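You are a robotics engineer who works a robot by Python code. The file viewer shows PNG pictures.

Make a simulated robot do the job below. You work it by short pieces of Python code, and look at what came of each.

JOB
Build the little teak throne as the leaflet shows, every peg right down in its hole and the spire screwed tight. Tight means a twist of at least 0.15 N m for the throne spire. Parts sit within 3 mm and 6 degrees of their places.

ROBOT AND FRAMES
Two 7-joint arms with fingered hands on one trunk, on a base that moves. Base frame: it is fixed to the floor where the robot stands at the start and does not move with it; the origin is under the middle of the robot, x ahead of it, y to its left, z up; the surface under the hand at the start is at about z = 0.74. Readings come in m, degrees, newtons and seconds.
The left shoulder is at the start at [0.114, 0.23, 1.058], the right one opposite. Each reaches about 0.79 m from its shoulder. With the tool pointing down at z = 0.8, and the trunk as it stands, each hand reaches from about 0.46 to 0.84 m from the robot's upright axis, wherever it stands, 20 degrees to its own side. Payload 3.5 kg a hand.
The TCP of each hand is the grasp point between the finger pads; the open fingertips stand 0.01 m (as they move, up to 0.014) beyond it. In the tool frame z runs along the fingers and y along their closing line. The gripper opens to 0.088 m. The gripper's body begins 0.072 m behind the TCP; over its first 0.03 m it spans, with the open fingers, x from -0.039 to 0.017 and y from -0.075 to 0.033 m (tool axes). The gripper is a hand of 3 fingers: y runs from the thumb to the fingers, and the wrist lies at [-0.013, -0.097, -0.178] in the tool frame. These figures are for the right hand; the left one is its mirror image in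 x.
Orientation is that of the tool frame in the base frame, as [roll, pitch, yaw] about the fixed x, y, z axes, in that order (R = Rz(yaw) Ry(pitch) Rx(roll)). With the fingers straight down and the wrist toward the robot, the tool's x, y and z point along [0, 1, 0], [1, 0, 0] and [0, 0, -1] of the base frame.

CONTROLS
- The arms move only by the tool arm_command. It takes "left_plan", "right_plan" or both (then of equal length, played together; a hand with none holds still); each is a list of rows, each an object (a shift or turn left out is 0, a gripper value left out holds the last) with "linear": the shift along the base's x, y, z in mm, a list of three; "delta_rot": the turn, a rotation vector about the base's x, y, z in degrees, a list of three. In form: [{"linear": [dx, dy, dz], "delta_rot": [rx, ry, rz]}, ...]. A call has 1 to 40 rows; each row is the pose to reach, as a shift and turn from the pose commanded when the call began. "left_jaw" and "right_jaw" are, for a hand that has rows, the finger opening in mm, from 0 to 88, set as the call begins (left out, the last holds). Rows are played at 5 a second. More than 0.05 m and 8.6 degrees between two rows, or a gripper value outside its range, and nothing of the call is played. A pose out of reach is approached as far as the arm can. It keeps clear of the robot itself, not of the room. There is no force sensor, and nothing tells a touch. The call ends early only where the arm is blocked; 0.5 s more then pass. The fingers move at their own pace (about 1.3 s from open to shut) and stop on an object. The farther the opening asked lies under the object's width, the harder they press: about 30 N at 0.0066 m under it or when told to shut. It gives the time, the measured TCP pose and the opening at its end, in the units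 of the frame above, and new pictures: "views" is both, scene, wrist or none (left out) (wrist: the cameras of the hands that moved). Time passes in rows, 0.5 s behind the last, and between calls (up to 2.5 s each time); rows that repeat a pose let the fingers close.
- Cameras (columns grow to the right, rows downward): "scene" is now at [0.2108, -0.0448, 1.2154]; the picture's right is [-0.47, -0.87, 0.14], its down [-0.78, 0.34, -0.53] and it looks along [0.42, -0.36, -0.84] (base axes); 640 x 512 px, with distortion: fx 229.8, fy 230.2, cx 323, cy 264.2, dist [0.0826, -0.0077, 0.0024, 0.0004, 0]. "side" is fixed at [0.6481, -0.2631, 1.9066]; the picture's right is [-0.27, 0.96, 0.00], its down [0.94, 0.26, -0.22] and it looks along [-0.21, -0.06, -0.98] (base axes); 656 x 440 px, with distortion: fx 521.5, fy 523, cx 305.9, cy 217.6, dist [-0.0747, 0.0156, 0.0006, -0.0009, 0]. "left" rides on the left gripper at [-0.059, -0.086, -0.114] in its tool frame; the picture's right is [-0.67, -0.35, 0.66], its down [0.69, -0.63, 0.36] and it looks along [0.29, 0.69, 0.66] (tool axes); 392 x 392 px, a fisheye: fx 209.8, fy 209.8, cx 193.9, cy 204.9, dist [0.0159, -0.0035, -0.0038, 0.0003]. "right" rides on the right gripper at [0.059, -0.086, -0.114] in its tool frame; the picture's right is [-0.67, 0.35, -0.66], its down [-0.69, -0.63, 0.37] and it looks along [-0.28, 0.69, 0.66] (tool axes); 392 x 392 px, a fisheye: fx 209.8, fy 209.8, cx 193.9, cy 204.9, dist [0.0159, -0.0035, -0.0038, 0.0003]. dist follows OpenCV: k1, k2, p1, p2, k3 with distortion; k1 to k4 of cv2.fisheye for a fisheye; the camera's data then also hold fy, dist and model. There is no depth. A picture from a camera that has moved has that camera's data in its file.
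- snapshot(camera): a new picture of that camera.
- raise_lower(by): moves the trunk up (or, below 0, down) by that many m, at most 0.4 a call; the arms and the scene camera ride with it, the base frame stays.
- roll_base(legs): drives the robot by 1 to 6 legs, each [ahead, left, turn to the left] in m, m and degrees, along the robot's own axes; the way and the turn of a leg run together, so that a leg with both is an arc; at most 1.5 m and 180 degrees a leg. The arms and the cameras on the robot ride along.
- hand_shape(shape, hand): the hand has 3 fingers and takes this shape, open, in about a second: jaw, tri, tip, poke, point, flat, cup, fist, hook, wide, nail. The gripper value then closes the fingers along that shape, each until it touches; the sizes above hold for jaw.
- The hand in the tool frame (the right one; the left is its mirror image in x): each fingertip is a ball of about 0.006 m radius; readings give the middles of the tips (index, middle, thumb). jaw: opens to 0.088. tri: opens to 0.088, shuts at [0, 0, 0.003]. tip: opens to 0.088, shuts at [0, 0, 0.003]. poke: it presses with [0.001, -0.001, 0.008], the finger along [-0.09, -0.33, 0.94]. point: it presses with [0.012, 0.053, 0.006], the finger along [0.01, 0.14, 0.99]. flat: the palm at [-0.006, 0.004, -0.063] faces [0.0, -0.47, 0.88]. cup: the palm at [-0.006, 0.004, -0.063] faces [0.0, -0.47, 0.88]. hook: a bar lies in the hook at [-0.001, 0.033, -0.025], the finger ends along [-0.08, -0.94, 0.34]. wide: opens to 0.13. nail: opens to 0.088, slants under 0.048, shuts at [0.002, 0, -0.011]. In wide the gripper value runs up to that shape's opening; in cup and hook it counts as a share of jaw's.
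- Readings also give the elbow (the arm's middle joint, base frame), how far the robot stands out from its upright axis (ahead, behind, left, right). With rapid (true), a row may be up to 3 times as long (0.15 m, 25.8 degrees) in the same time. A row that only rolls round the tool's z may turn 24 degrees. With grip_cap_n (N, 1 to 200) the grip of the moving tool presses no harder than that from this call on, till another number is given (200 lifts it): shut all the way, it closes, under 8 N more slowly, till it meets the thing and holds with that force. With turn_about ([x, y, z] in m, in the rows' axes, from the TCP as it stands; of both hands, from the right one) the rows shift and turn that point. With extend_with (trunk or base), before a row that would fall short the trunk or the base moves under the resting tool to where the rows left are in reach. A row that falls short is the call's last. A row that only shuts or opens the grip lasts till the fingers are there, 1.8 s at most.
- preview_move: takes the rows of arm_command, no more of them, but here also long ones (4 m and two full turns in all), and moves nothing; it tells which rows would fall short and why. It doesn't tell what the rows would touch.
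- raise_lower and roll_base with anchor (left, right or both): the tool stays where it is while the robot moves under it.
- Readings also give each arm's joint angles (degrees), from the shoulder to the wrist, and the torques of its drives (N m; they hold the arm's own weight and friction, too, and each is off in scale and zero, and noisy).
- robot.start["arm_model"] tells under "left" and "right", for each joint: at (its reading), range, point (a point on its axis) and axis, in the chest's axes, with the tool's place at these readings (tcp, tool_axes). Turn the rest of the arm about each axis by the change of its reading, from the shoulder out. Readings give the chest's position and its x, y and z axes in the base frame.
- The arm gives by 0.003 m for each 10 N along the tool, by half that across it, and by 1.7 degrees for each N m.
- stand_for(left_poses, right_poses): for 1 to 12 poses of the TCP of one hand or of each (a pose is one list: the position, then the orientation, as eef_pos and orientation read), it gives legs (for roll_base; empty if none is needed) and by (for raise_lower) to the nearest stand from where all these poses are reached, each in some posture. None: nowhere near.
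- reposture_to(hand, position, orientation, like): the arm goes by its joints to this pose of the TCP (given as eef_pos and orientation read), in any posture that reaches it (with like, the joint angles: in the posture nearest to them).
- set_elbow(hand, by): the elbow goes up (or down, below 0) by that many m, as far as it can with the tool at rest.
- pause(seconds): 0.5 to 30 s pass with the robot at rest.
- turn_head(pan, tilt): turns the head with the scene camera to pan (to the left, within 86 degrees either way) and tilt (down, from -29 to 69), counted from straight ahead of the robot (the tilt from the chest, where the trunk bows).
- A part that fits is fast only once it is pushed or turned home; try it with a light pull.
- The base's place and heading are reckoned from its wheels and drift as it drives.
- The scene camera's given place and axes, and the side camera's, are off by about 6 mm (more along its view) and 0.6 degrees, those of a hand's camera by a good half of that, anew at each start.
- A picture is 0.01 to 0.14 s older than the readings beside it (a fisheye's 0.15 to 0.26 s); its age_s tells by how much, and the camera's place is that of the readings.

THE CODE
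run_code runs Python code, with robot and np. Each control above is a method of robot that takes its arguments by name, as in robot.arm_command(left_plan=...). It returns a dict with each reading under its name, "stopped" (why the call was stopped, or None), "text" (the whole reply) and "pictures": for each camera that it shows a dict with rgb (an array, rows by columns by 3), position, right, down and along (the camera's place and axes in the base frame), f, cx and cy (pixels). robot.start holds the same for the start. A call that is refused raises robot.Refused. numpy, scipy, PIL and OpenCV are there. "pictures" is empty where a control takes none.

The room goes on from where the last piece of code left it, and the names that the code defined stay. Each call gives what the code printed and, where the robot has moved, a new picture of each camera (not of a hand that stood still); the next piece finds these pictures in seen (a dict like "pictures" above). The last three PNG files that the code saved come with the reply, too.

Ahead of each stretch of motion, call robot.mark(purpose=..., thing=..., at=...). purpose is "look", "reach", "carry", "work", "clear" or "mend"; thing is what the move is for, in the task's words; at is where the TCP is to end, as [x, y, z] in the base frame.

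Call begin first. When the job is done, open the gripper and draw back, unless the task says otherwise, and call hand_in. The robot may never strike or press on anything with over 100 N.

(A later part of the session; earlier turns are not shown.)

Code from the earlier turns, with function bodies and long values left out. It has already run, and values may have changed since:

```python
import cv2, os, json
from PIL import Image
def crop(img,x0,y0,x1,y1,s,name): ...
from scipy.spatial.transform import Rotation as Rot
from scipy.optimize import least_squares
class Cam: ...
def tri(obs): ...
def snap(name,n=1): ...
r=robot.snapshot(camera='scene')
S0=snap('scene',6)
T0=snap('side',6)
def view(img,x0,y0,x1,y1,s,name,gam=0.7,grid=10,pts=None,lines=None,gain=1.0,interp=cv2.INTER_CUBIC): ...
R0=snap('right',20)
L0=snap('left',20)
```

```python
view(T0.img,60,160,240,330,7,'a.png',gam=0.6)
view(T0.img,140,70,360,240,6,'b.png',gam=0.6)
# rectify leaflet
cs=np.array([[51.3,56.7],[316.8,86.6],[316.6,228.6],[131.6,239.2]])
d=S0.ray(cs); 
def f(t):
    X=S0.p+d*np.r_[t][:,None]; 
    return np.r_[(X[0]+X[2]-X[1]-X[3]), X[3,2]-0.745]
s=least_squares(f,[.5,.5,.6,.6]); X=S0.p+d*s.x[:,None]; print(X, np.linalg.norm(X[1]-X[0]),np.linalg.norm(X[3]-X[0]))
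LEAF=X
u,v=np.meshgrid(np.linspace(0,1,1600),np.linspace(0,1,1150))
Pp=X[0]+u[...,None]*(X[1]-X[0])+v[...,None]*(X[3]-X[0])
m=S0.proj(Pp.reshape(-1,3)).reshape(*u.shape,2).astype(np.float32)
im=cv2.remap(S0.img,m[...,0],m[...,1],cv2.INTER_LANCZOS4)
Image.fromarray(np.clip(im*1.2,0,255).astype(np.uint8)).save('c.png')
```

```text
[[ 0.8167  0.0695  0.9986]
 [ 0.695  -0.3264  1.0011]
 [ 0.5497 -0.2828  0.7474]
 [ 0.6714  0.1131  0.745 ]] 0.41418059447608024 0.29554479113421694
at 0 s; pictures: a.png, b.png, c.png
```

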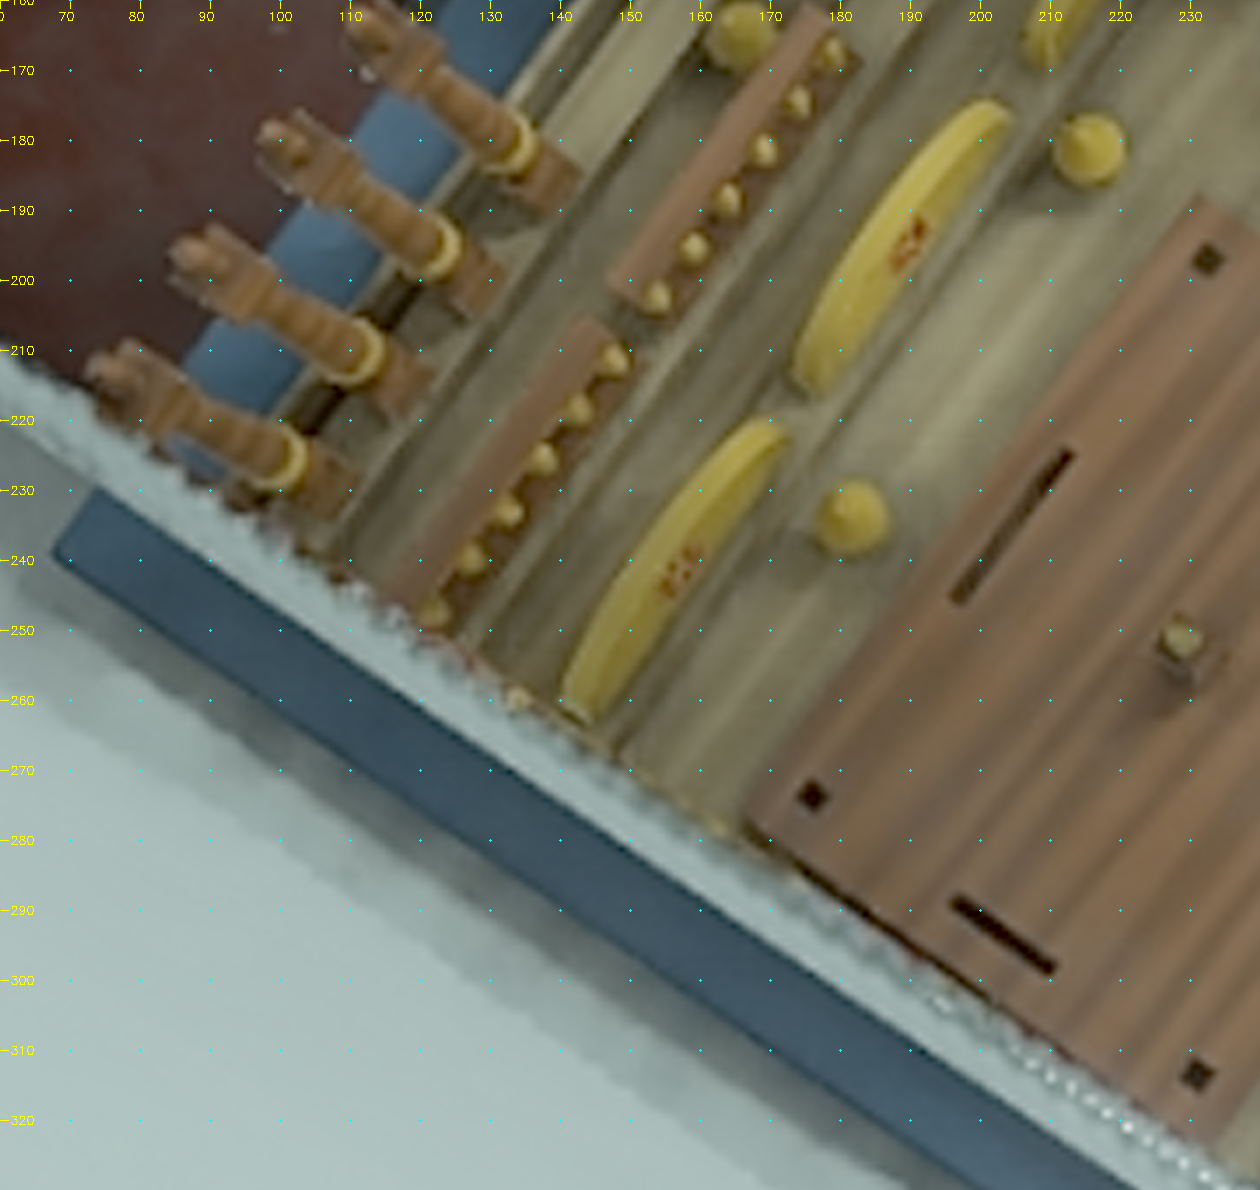

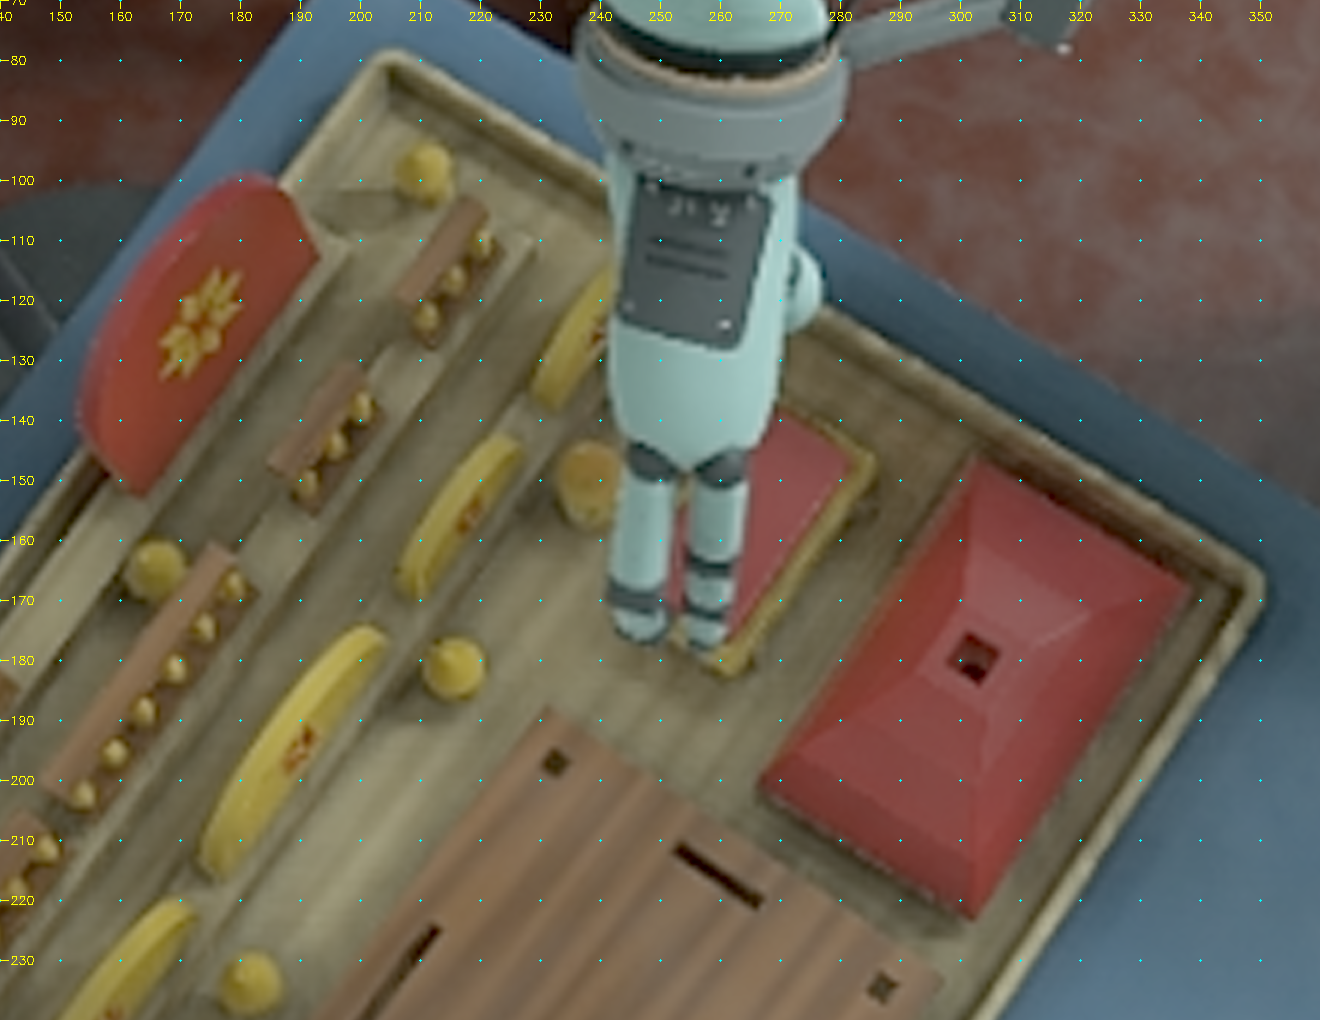

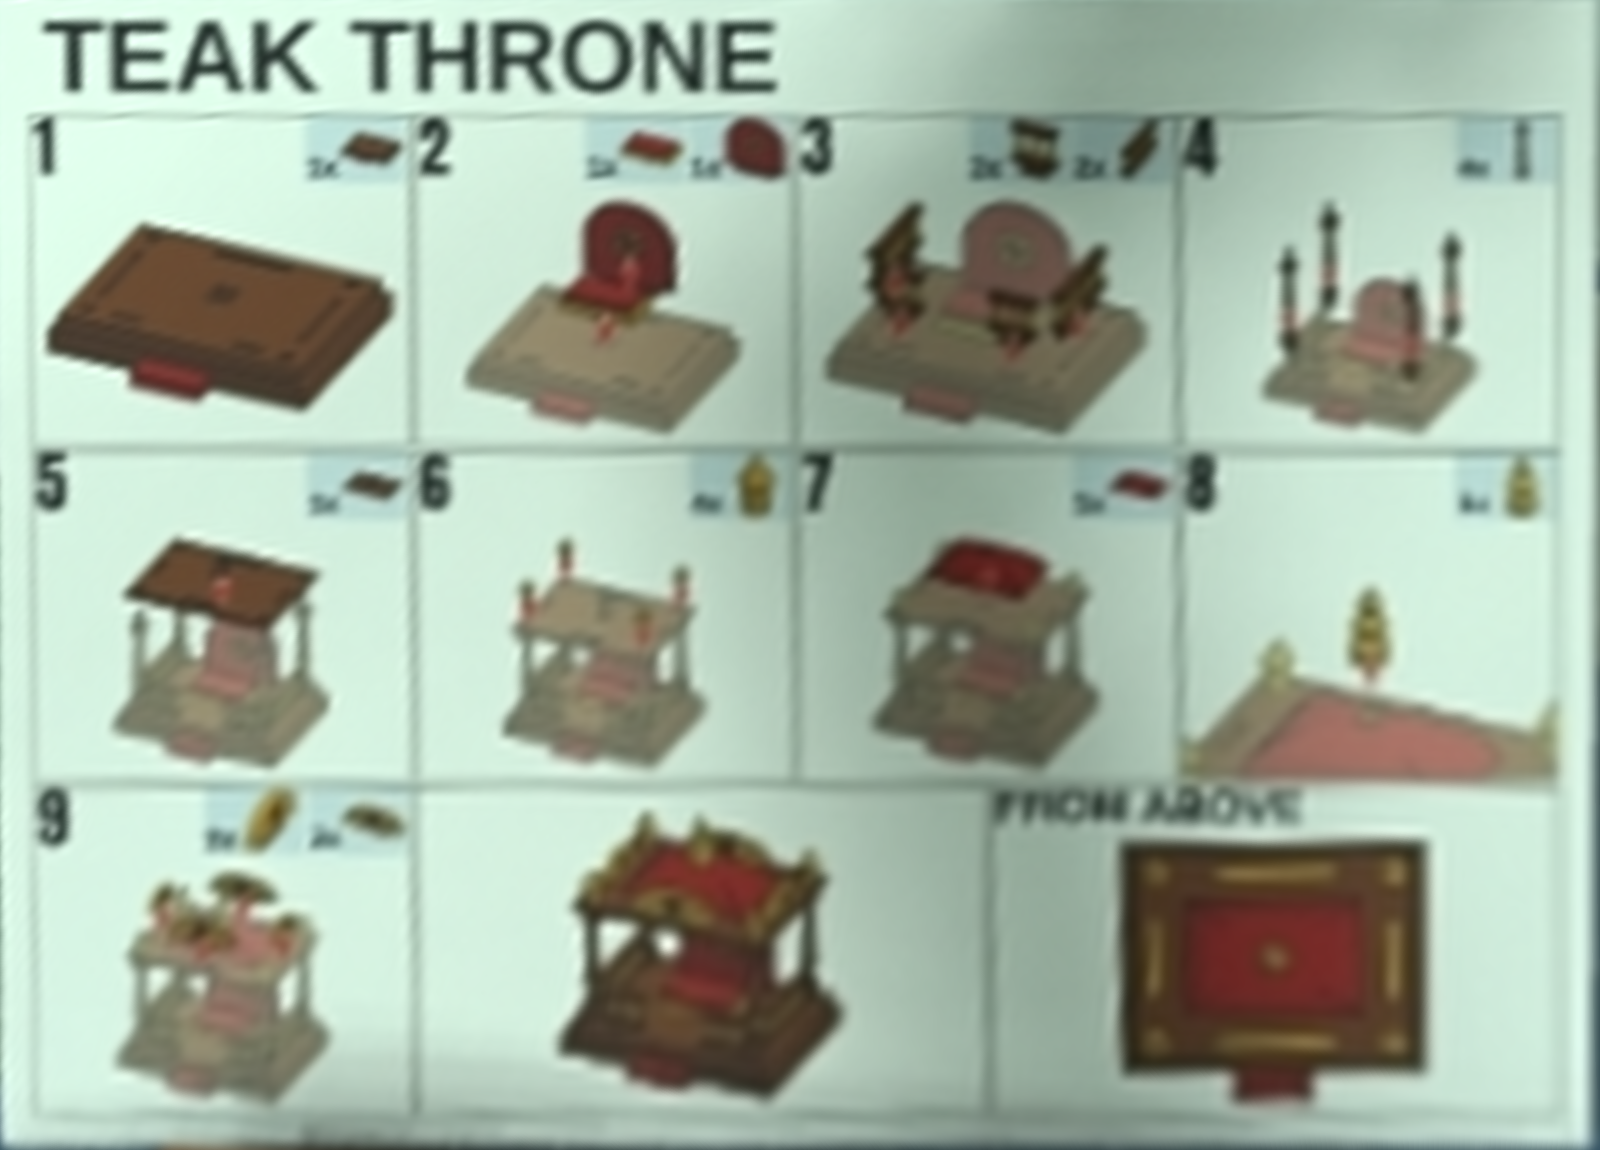

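```python
def cent(c,uv,rad=5,show=False):
    g=c.img[...,0].astype(np.float64)
    uv=np.array(uv,float)
    for it in range(3):
        x0,y0=np.round(uv).astype(int); r=int(rad)+2
        ys,xs=np.mgrid[y0-r:y0+r+1,x0-r:x0+r+1]
        p=g[np.clip(ys,0,g.shape[0]-1),np.clip(xs,0,g.shape[1]-1)]; d=np.hypot(xs-uv[0],ys-uv[1])
        ring=(d>rad)&(d<rad+1.6); bg=np.median(p[ring]); mn=p[d<=rad].min()
        w=np.clip(((bg-p)/(bg-mn)-0.2)/0.5,0,1)*(d<=rad)
        uv=np.array([(w*xs).sum(),(w*ys).sum()])/w.sum()
    return uv
cams={'S':S0,'T':T0,'L':L0,'R':R0}
obs={
'dFL':{'S':(140.6,314.3,6),'T':(494.7,293,5),'L':(254.8,346.5,4)},
'dFR':{'S':(266.4,307,5),'T':(416.8,234,5),'L':(342.7,331.6,4)},
'dBL':{'S':(164.5,245.5,5),'T':(455.2,349.4,5),'L':(247.7,289.3,4)},
'dBR':{'S':(268.7,245.5,4),'T':(376.4,288.2,5),'L':(329.2,265.9,4)},
'dC':{'S':(214.3,273,10),'T':(434.6,292.3,9),'L':(292,308.3,8)},
'c1':{'S':(358.8,240.4,3),'T':(287,234.6,4),'R':(87.5,235,3)},
'c2':{'S':(412.2,237.8,3),'T':(232.4,197,4),'R':(126.2,295,3)},
'c3':{'S':(388.4,185,3),'T':(176,273.6,4),'R':(184.2,246.2,2.5)},
'c4':{'S':(342.4,185.4,3),'T':(231,313.6,4),'R':(154.8,199,2.5)},
'dome':{'S':(391,273.7,6),'T':(302.3,179.8,6),'R':(50.6,280.8,6)},
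}
O={k:{c:cent(cams[c],v[:2],v[2]) for c,v in o.items()} for k,o in obs.items()}
for k,o in O.items():
    X,e=tri([(cams[c],uv) for c,uv in o.items()]); print(k,X,e,{c:np.round(uv,2) for c,uv in o.items()})
view(R0.img,0,40,100,200,7,'a.png',gam=0.6)
view(L0.img,330,100,392,260,7,'b.png',gam=0.6)
```

```text
dFL [0.4661 0.1103 0.7864] [array([-3.1, -1.9]), array([0.8, 2.7]), array([3.9, 1.9])] {'S': array([140.69, 314.4 ]), 'T': array([494.69, 293.22]), 'L': array([254.91, 346.61])}
dFR [ 0.3859 -0.0807  0.7828] [array([-1. , -0.6]), array([1.1, 3.2]), array([3.9, 1.3])] {'S': array([266.46, 306.96]), 'T': array([416.8 , 234.17]), 'L': array([342.6 , 331.62])}
dBL [0.6033 0.0535 0.7854] [array([-2.4, -2.5]), array([1.1, 2.6]), array([4.1, 1.8])] {'S': array([164.3 , 245.47]), 'T': array([455.2 , 349.55]), 'L': array([247.72, 289.2 ])}
dBR [ 0.5236 -0.1382  0.7823] [array([-0.9, -1.1]), array([1.1, 3.1]), array([3.9, 1.3])] {'S': array([268.58, 245.56]), 'T': array([376.35, 288.24]), 'L': array([329.34, 266.13])}
dC [ 0.4991 -0.0155  0.7846] [array([-1.5, -1.6]), array([1.1, 3. ]), array([4.1, 1.7])] {'S': array([214.48, 273.03]), 'T': array([434.46, 292.44]), 'L': array([292.02, 308.31])}
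c1 [ 0.4568 -0.3582  0.7687] [array([1.5, 0.4]), array([0.9, 1.2]), array([ 0.2, -0.3])] {'S': array([358.84, 240.34]), 'T': array([286.91, 234.55]), 'R': array([ 87.48, 235.14])}
c2 [ 0.408  -0.5004  0.7671] [array([1.7, 0.5]), array([0.7, 1.5]), array([ 0.2, -0.4])] {'S': array([412.15, 237.87]), 'T': array([232.54, 197.12]), 'R': array([126.2 , 294.95])}
c3 [ 0.607  -0.5687  0.7681] [array([ 1.4, -0.2]), array([0.6, 1.6]), array([-0.6,  0.1])] {'S': array([388.27, 185.06]), 'T': array([176.09, 273.77]), 'R': array([184.14, 246.06])}
c4 [ 0.655  -0.4271  0.7689] [array([ 0.9, -0.3]), array([0.7, 1.1]), array([-0.5,  0.3])] {'S': array([342.73, 185.33]), 'T': array([230.97, 313.52]), 'R': array([154.81, 198.83])}
dome [ 0.3331 -0.3572  0.794 ] [array([2., 1.]), array([0.9, 1.2]), array([ 0.8, -0.9])] {'S': array([391.21, 273.82]), 'T': array([302.35, 179.7 ]), 'R': array([ 50.84, 280.53])}
at 0 s; pictures: a.png, b.png
```

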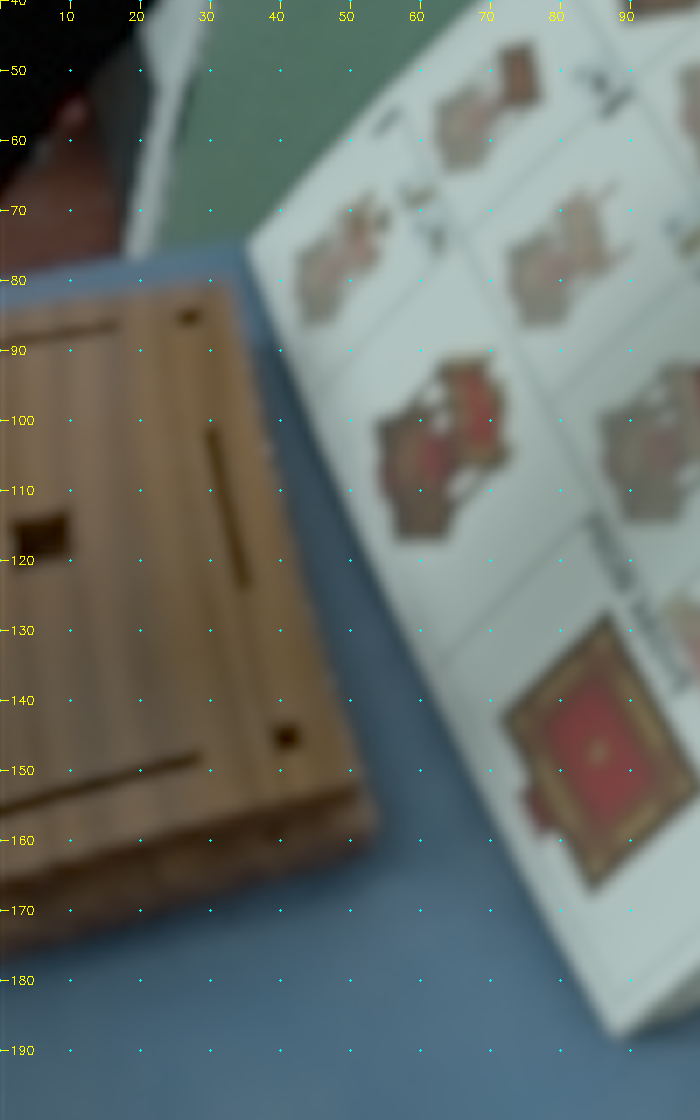

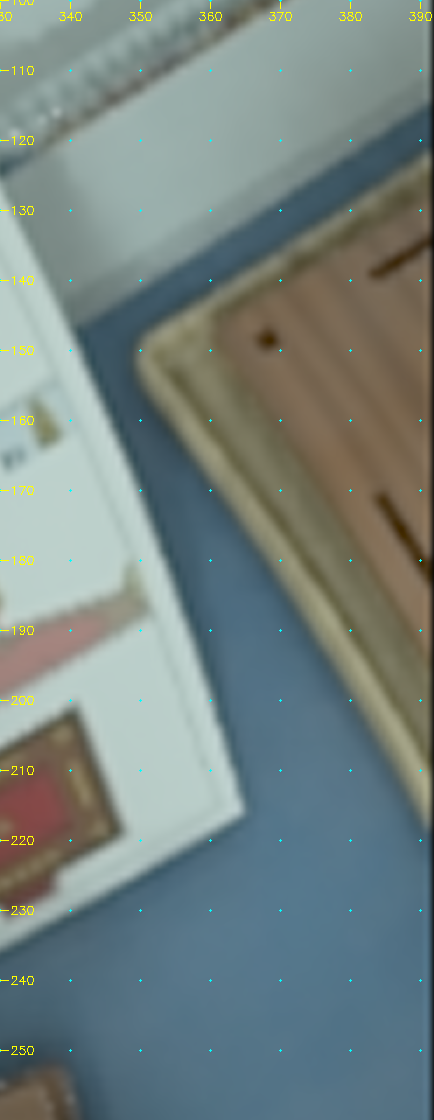

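```python
O['dBL']['R']=cent(R0,(26.8,85.2),3); O['dBR']['R']=cent(R0,(41,145.3),3.5); O['c4']['L']=cent(L0,(368.3,148.4),3)
st=robot.start
def Rm(o): return Rot.from_euler('xyz',o,degrees=True).as_matrix()
def tips(r,h):
    return np.array(r[h+'_eef_pos'])+np.array(r[h+'_fingertips'])@Rm(r[h+'_orientation']).T
def circ(c,X,rad):
    d=X-c.p; d/=np.linalg.norm(d); a=np.cross(d,[0.3,0.5,0.8]); a/=np.linalg.norm(a); b=np.cross(d,a)
    t=np.linspace(0,2*np.pi,30); return c.proj(X+rad*(np.cos(t)[:,None]*a+np.sin(t)[:,None]*b))
tr=tips(st,'right'); tl=tips(st,'left')
a=view(S0.img,445,70,560,160,8,None,lines=[circ(S0,x,.006) for x in tr]); Image.fromarray(a).save('a.png')
a=view(T0.img,230,130,280,190,12,None,lines=[circ(T0,x,.006) for x in tr]); b=view(T0.img,425,280,475,340,12,None,lines=[circ(T0,x,.006) for x in tl]); Image.fromarray(np.hstack([a,b])).save('b.png')
a=view(R0.img,135,185,235,335,7,None,lines=[circ(R0,x,.006) for x in tr]); b=view(L0.img,150,180,250,330,7,None,lines=[circ(L0,x,.006) for x in tl]); Image.fromarray(np.hstack([a,b])).save('c.png')
for h,c in (('right',R0),('left',L0)):
    Rt=Rm(st[h+'_orientation']); print(Rt.T@(c.p-np.array(st[h+'_eef_pos'])), (Rt.T@c.R).T)
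```

```text
[ 0.0587 -0.0864 -0.1146] [[-0.6705  0.3481 -0.6551]
 [-0.6847 -0.6304  0.3658]
 [-0.2857  0.6938  0.661 ]]
[-0.058  -0.0853 -0.1149] [[-0.6696 -0.3483  0.656 ]
 [ 0.6854 -0.6299  0.3652]
 [ 0.286   0.6942  0.6605]]
at 0 s; pictures: a.png, b.png, c.png
```

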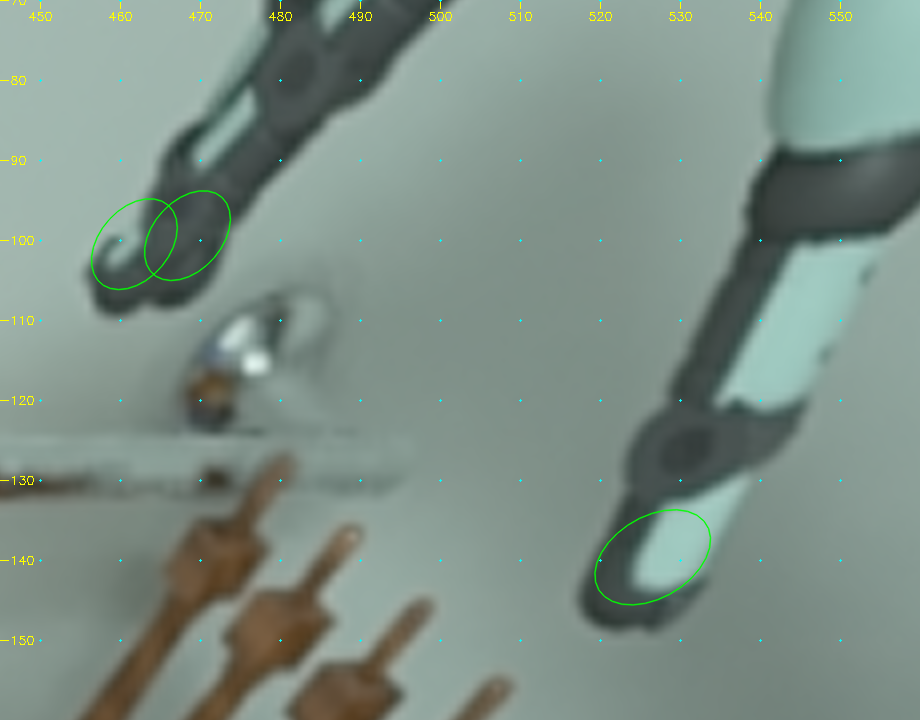

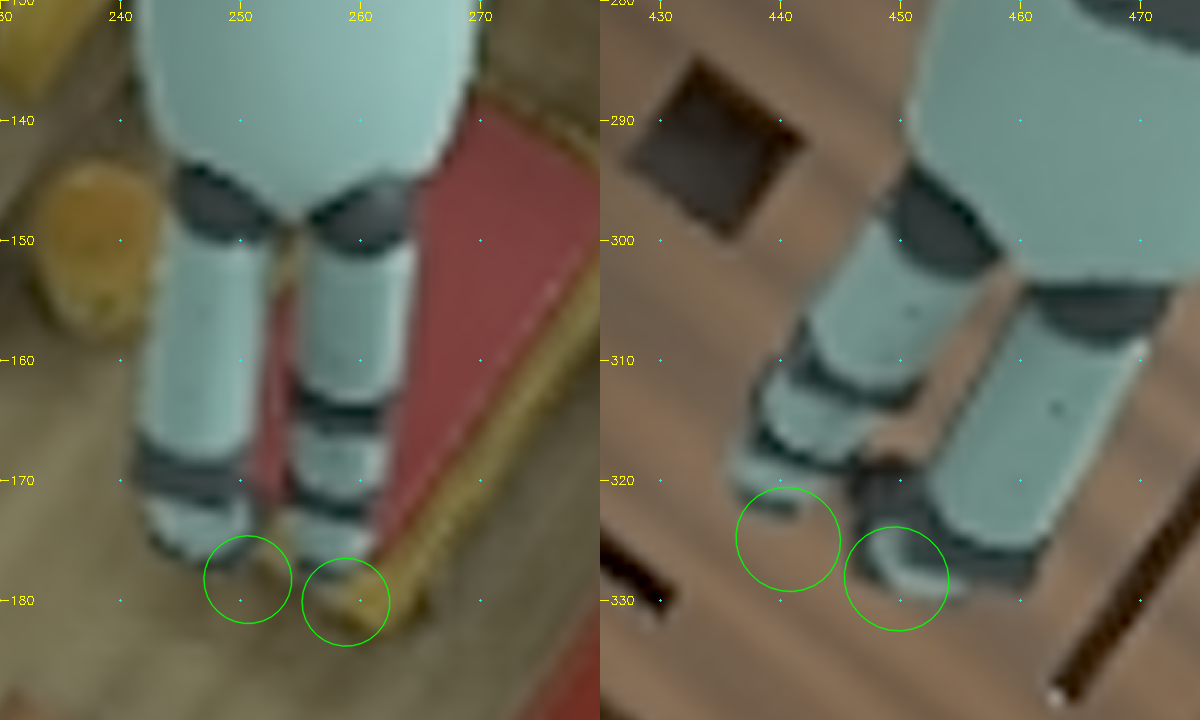

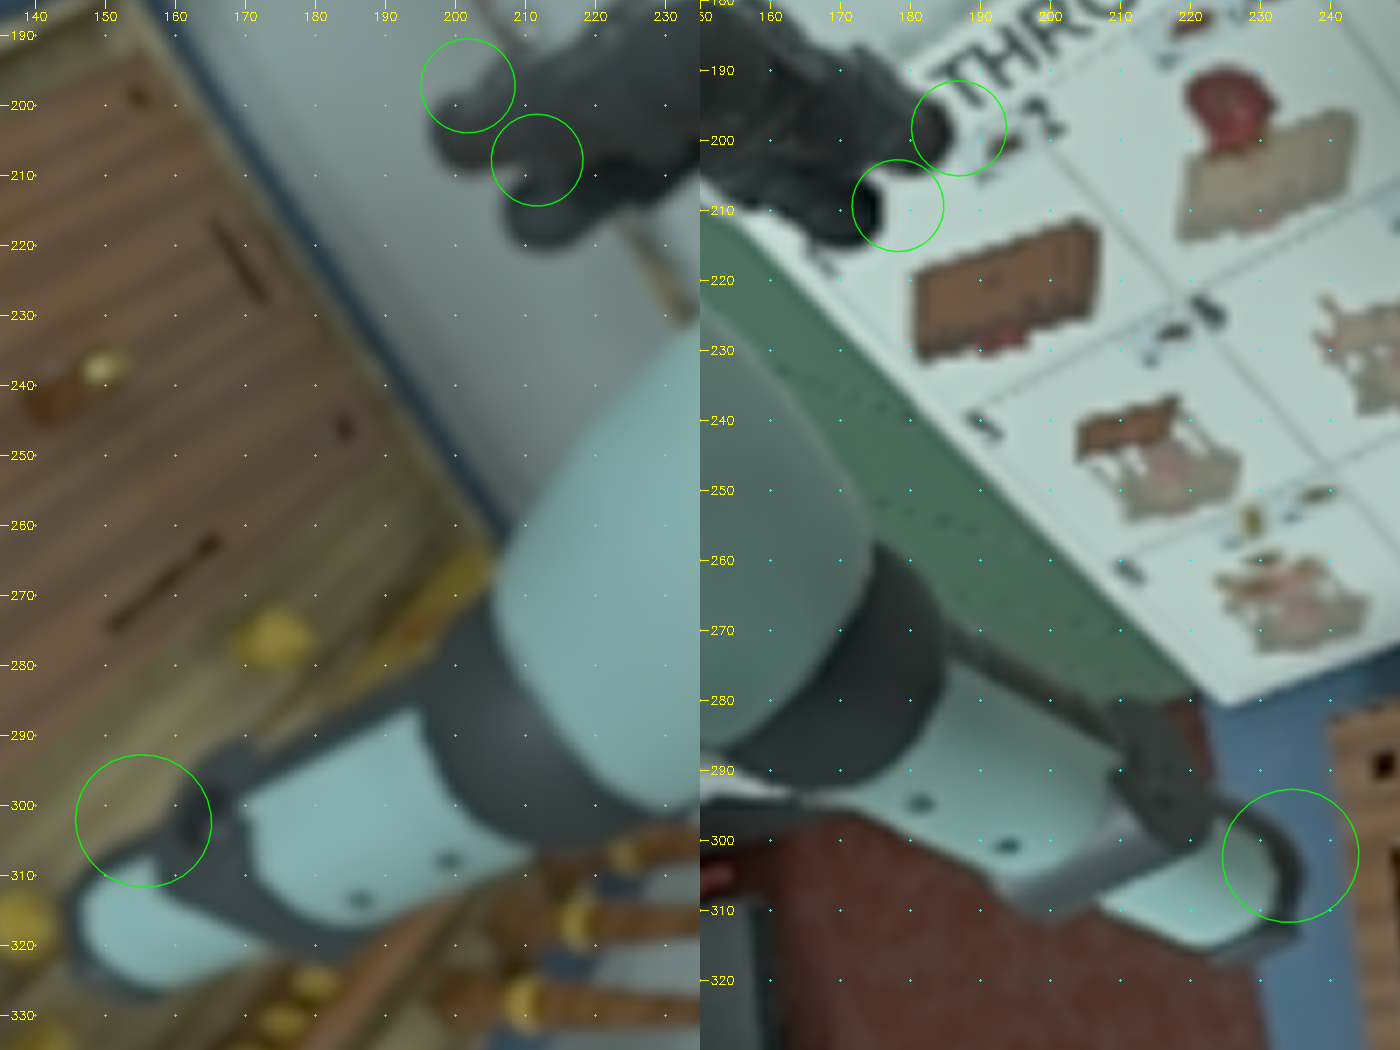

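```python
def Rz(a): return Rot.from_euler('z',a,degrees=True).as_matrix()
def rv(v): return Rot.from_rotvec(v).as_matrix()
FR={}   # frames: name -> (type, Cam nominal)
OB=[]   # (frame, point name, uv, sigma)
FIX={}  # known points name->(X,sigma)
for k,c in cams.items(): FR[k+'0']=(k,c)
for k,o in O.items():
    for c,uv in o.items(): OB.append((c+'0',k,np.array(uv),0.25))
for i,n in enumerate(['i','m','t']): FIX['r0'+n]=(tr[i],0.001); FIX['l0'+n]=(tl[i],0.001)
OB+=[('R0','r0i',np.array([202.8,203.3]),1.),('R0','r0m',np.array([213,214.5]),1.),('R0','r0t',np.array([155,316.]),2.),
     ('L0','l0i',np.array([179.8,198.8]),1.),('L0','l0m',np.array([169.8,209.3]),1.),('L0','l0t',np.array([226,307.]),2.),
     ('T0','r0i',np.array([257.3,174.5]),1.),('T0','r0m',np.array([247,172.8]),1.),('T0','l0i',np.array([439.7,319]),1.),('T0','l0m',np.array([450.5,325]),1.5),
     ('S0','r0i',np.array([461,103.8]),1.),('S0','r0m',np.array([467.5,103]),1.5),('S0','r0t',np.array([525,142.5]),1.5)]
def applyoff(c,m,f=None):
    o=c.copy(); o.p=c.p+c.R@m[:3]; o.R=c.R@rv(m[3:])
    if f is not None: o.p=o.p+f[:3]; o.R=rv(f[3:])@o.R
    return o
MS={'S':[.005,.005,.008]+[.01]*3,'T':[.005,.005,.010]+[.01]*3,'L':[.004]*3+[.007]*3,'R':[.004]*3+[.007]*3}
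FS={'S':[.0005]*3+[.0015]*3,'T':[1e-5]*6,'L':[.0005]*3+[.0015]*3,'R':[.0005]*3+[.0015]*3}
def rect(q,a,b):
    R=Rz(q[3]); return lambda u,v: q[:3]+R@np.array([u,v,0])
def ba(verbose=True):
    global MO,PT,FC,G
    fn=list(FR); pn=sorted({o[1] for o in OB})
    X0={}
    for n in pn:
        if n in FIX: X0[n]=FIX[n][0]
        elif n in PT: X0[n]=PT[n]
        else: X0[n]=tri([(FR[o[0]][1],o[2]) for o in OB if o[1]==n])[0]
    x0=np.r_[np.concatenate([MO[k] for k in 'STLR']),np.zeros(6*len(fn)),np.concatenate([X0[n] for n in pn]),G]
    byf={f:[o for o in OB if o[0]==f] for f in fn}
    def un(x):
        M={k:x[6*i:6*i+6] for i,k in enumerate('STLR')}
        F={f:x[24+6*i:30+6*i] for i,f in enumerate(fn)}; b=24+6*len(fn)
        Pt={n:x[b+3*i:b+3*i+3] for i,n in enumerate(pn)}; g=x[b+3*len(pn):]
        return M,F,Pt,g
    def res(x,det=False):
        M,F,Pt,g=un(x); r=[];D=[]
        for k in M: r.append(M[k]/MS[k])
        for f in fn:
            t,c=FR[f]; r.append(F[f]/FS[t]); cc=applyoff(c,M[t],F[f]); ob=byf[f]
            if ob:
                e=cc.proj([Pt[o[1]] for o in ob])-np.array([o[2] for o in ob]); r.append((e/np.array([o[3] for o in ob])[:,None]).ravel()); D+=[(f,o[1],np.round(ee,2)) for o,ee in zip(ob,e)]
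        for n in pn:
            if n in FIX: r.append((Pt[n]-FIX[n][0])/FIX[n][1])
        a,b=g[8:10]; d=rect(g[0:4],a,b); c=rect(g[4:8],a,b)
        for n,X in (('dFL',d(-a,b)),('dFR',d(-a,-b)),('dBL',d(a,b)),('dBR',d(a,-b)),('c1',c(-b,a)),('c2',c(-b,-a)),('c3',c(b,-a)),('c4',c(b,a))):
            r.append((Pt[n]-X)/0.0002)
        r.append([(Pt['dC'][2]-g[2])/0.0003])
        if det: return D
        return np.concatenate(r)
    s=least_squares(res,x0,x_scale=0.001,loss='soft_l1',f_scale=2.)
    MO,F,PT2,G=un(s.x); PT.update(PT2); FC={f:applyoff(FR[f][1],MO[FR[f][0]],F[f]) for f in fn}
    cov=np.linalg.inv(s.jac.T@s.jac); sd=un(np.sqrt(np.diag(cov)))
    if verbose:
        print('cost',s.cost,len(s.fun)); 
        for k in MO: print(k,MO[k][:3]*1000,np.degrees(MO[k][3:]),'sd',sd[0][k][:3]*1000,np.degrees(sd[0][k][3:]))
        print('G',G,'sd',sd[3])
        print([(f,n,e) for f,n,e in res(s.x,True) if np.abs(e).max()>0.6])
    return F
MO={k:np.zeros(6) for k in 'STLR'}; PT={}
G=np.array([0.495,-0.014,0.784,-22.6,0.532,-0.463,0.768,-19,0.074,0.104])
ba(); print(PT)
```

```text
cost 15.149813683695088 183
S [-1.0508 -2.2944 -3.535 ] [ 0.1427 -0.1848  0.3323] sd [1.9107 1.7214 1.3914] [0.1822 0.1952 0.1882]
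T [0.5936 3.176  3.7628] [-0.3207  0.1398  0.1867] sd [2.7436 3.2268 3.1557] [0.1989 0.1651 0.1822]
L [ 4.7645 -1.6112  2.2558] [-0.4326  0.5124  0.1566] sd [1.2287 1.1869 1.6499] [0.2503 0.2406 0.1681]
R [ 0.1618 -5.4275  8.2431] [-0.0103 -0.1749  0.2243] sd [1.0812 1.1524 1.3284] [0.2019 0.1871 0.1798]
G [  0.4982  -0.0126   0.7827 -22.8484   0.537   -0.4594   0.7705 -19.2869   0.0744   0.1044] sd [0.0016 0.0014 0.0023 0.1967 0.0014 0.0014 0.0022 0.2042 0.0004 0.0005]
[('T0', 'r0m', array([1.31, 0.47])), ('T0', 'l0m', array([-1.3 , -1.56])), ('L0', 'l0t', array([-0.36, -1.37]))]
{'c1': array([ 0.4631, -0.3548,  0.7705]), 'c2': array([ 0.4139, -0.4951,  0.7704]), 'c3': array([ 0.6111, -0.5641,  0.7705]), 'c4': array([ 0.6602, -0.4237,  0.7705]), 'dBL': array([0.6073, 0.0547, 0.7827]), 'dBR': array([ 0.5262, -0.1376,  0.7827]), 'dC': array([ 0.5025, -0.0145,  0.7827]), 'dFL': array([0.4701, 0.1126, 0.7827]), 'dFR': array([ 0.3891, -0.0799,  0.7827]), 'dome': array([ 0.3398, -0.3537,  0.7945]), 'l0i': array([ 0.5873, -0.0832,  1.1637]), 'l0m': array([ 0.5891, -0.0686,  1.1618]), 'l0t': array([ 0.4887, -0.078 ,  1.164 ]), 'r0i': array([ 0.4331, -0.4035,  1.0832]), 'r0m': array([ 0.4337, -0.418 ,  1.0824]), 'r0t': array([ 0.3336, -0.4092,  1.0836])}
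at 0 s; pictures: none, as the robot has not moved
```

```python
def frame(o,yaw): return (np.array(o,float),Rz(yaw))
def toW(F,X): return F[0]+np.array(X,float)@F[1].T
def toL(F,X): return (np.array(X,float)-F[0])@F[1]
def ortho(c,o,ax,ay,xr,yr,s=5,name=None,gam=0.65,grid=10,gain=1.0,lines=None):
    # picture right = ax (mm range xr), picture up = ay (mm range yr)
    xs=np.arange(xr[0],xr[1],1/s); ys=np.arange(yr[1],yr[0],-1/s)
    U,V=np.meshgrid(xs,ys); X=np.array(o)+U[...,None]*np.array(ax)/1000+V[...,None]*np.array(ay)/1000
    m=c.proj(X.reshape(-1,3)).reshape(*U.shape,2).astype(np.float32)
    im=cv2.remap(np.asarray(c.img,np.float32),m[...,0],m[...,1],cv2.INTER_CUBIC)
    im=(255*np.clip(im*gain/255,0,1)**gam).astype(np.uint8).copy()
    if grid:
        for x in range(int(np.ceil(xr[0]/grid))*grid,int(xr[1]),grid):
            Xp=int(round((x-xr[0])*s))
            if (x//grid)%2==0 or grid*s>45: cv2.putText(im,str(x),(Xp-12,12),0,0.4,(255,255,0),1)
            for y in range(int(np.ceil(yr[0]/grid))*grid,int(yr[1]),grid):
                cv2.circle(im,(Xp,int(round((yr[1]-y)*s))),1,(0,255,255) if x and y else (255,0,255),-1)
        for y in range(int(np.ceil(yr[0]/grid))*grid,int(yr[1]),grid):
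            if (y//grid)%2==0 or grid*s>45: cv2.putText(im,str(y),(2,int(round((yr[1]-y)*s))+4),0,0.4,(255,255,0),1)
    if lines is not None:
        for l in lines:
            q=np.array(l,float); q=np.c_[(q[:,0]-xr[0])*s,(yr[1]-q[:,1])*s]
            cv2.polylines(im,[(q*16).round().astype(np.int32)],False,(0,255,0),1,cv2.LINE_AA,4)
    if name: Image.fromarray(im).save(name)
    return im
DF=frame(G[0:3],G[3]); TF=frame([G[4],G[5],0],G[7])
ex,ey,ez=DF[1].T
ortho(FC['S0'],DF[0],-ey,ex,(-140,140),(-130,110),5,'a.png')
tx,ty,tz=TF[1].T
ortho(FC['T0'],TF[0]+[0,0,G[6]],-ty,tx,(-110,300),(-310,140),3,'b.png',grid=20)
ortho(FC['S0'],TF[0]+[0,0,G[6]],-ty,tx,(-110,300),(-310,140),3,'c.png',grid=20)
```

```text
at 0 s; pictures: a.png, b.png, c.png
```

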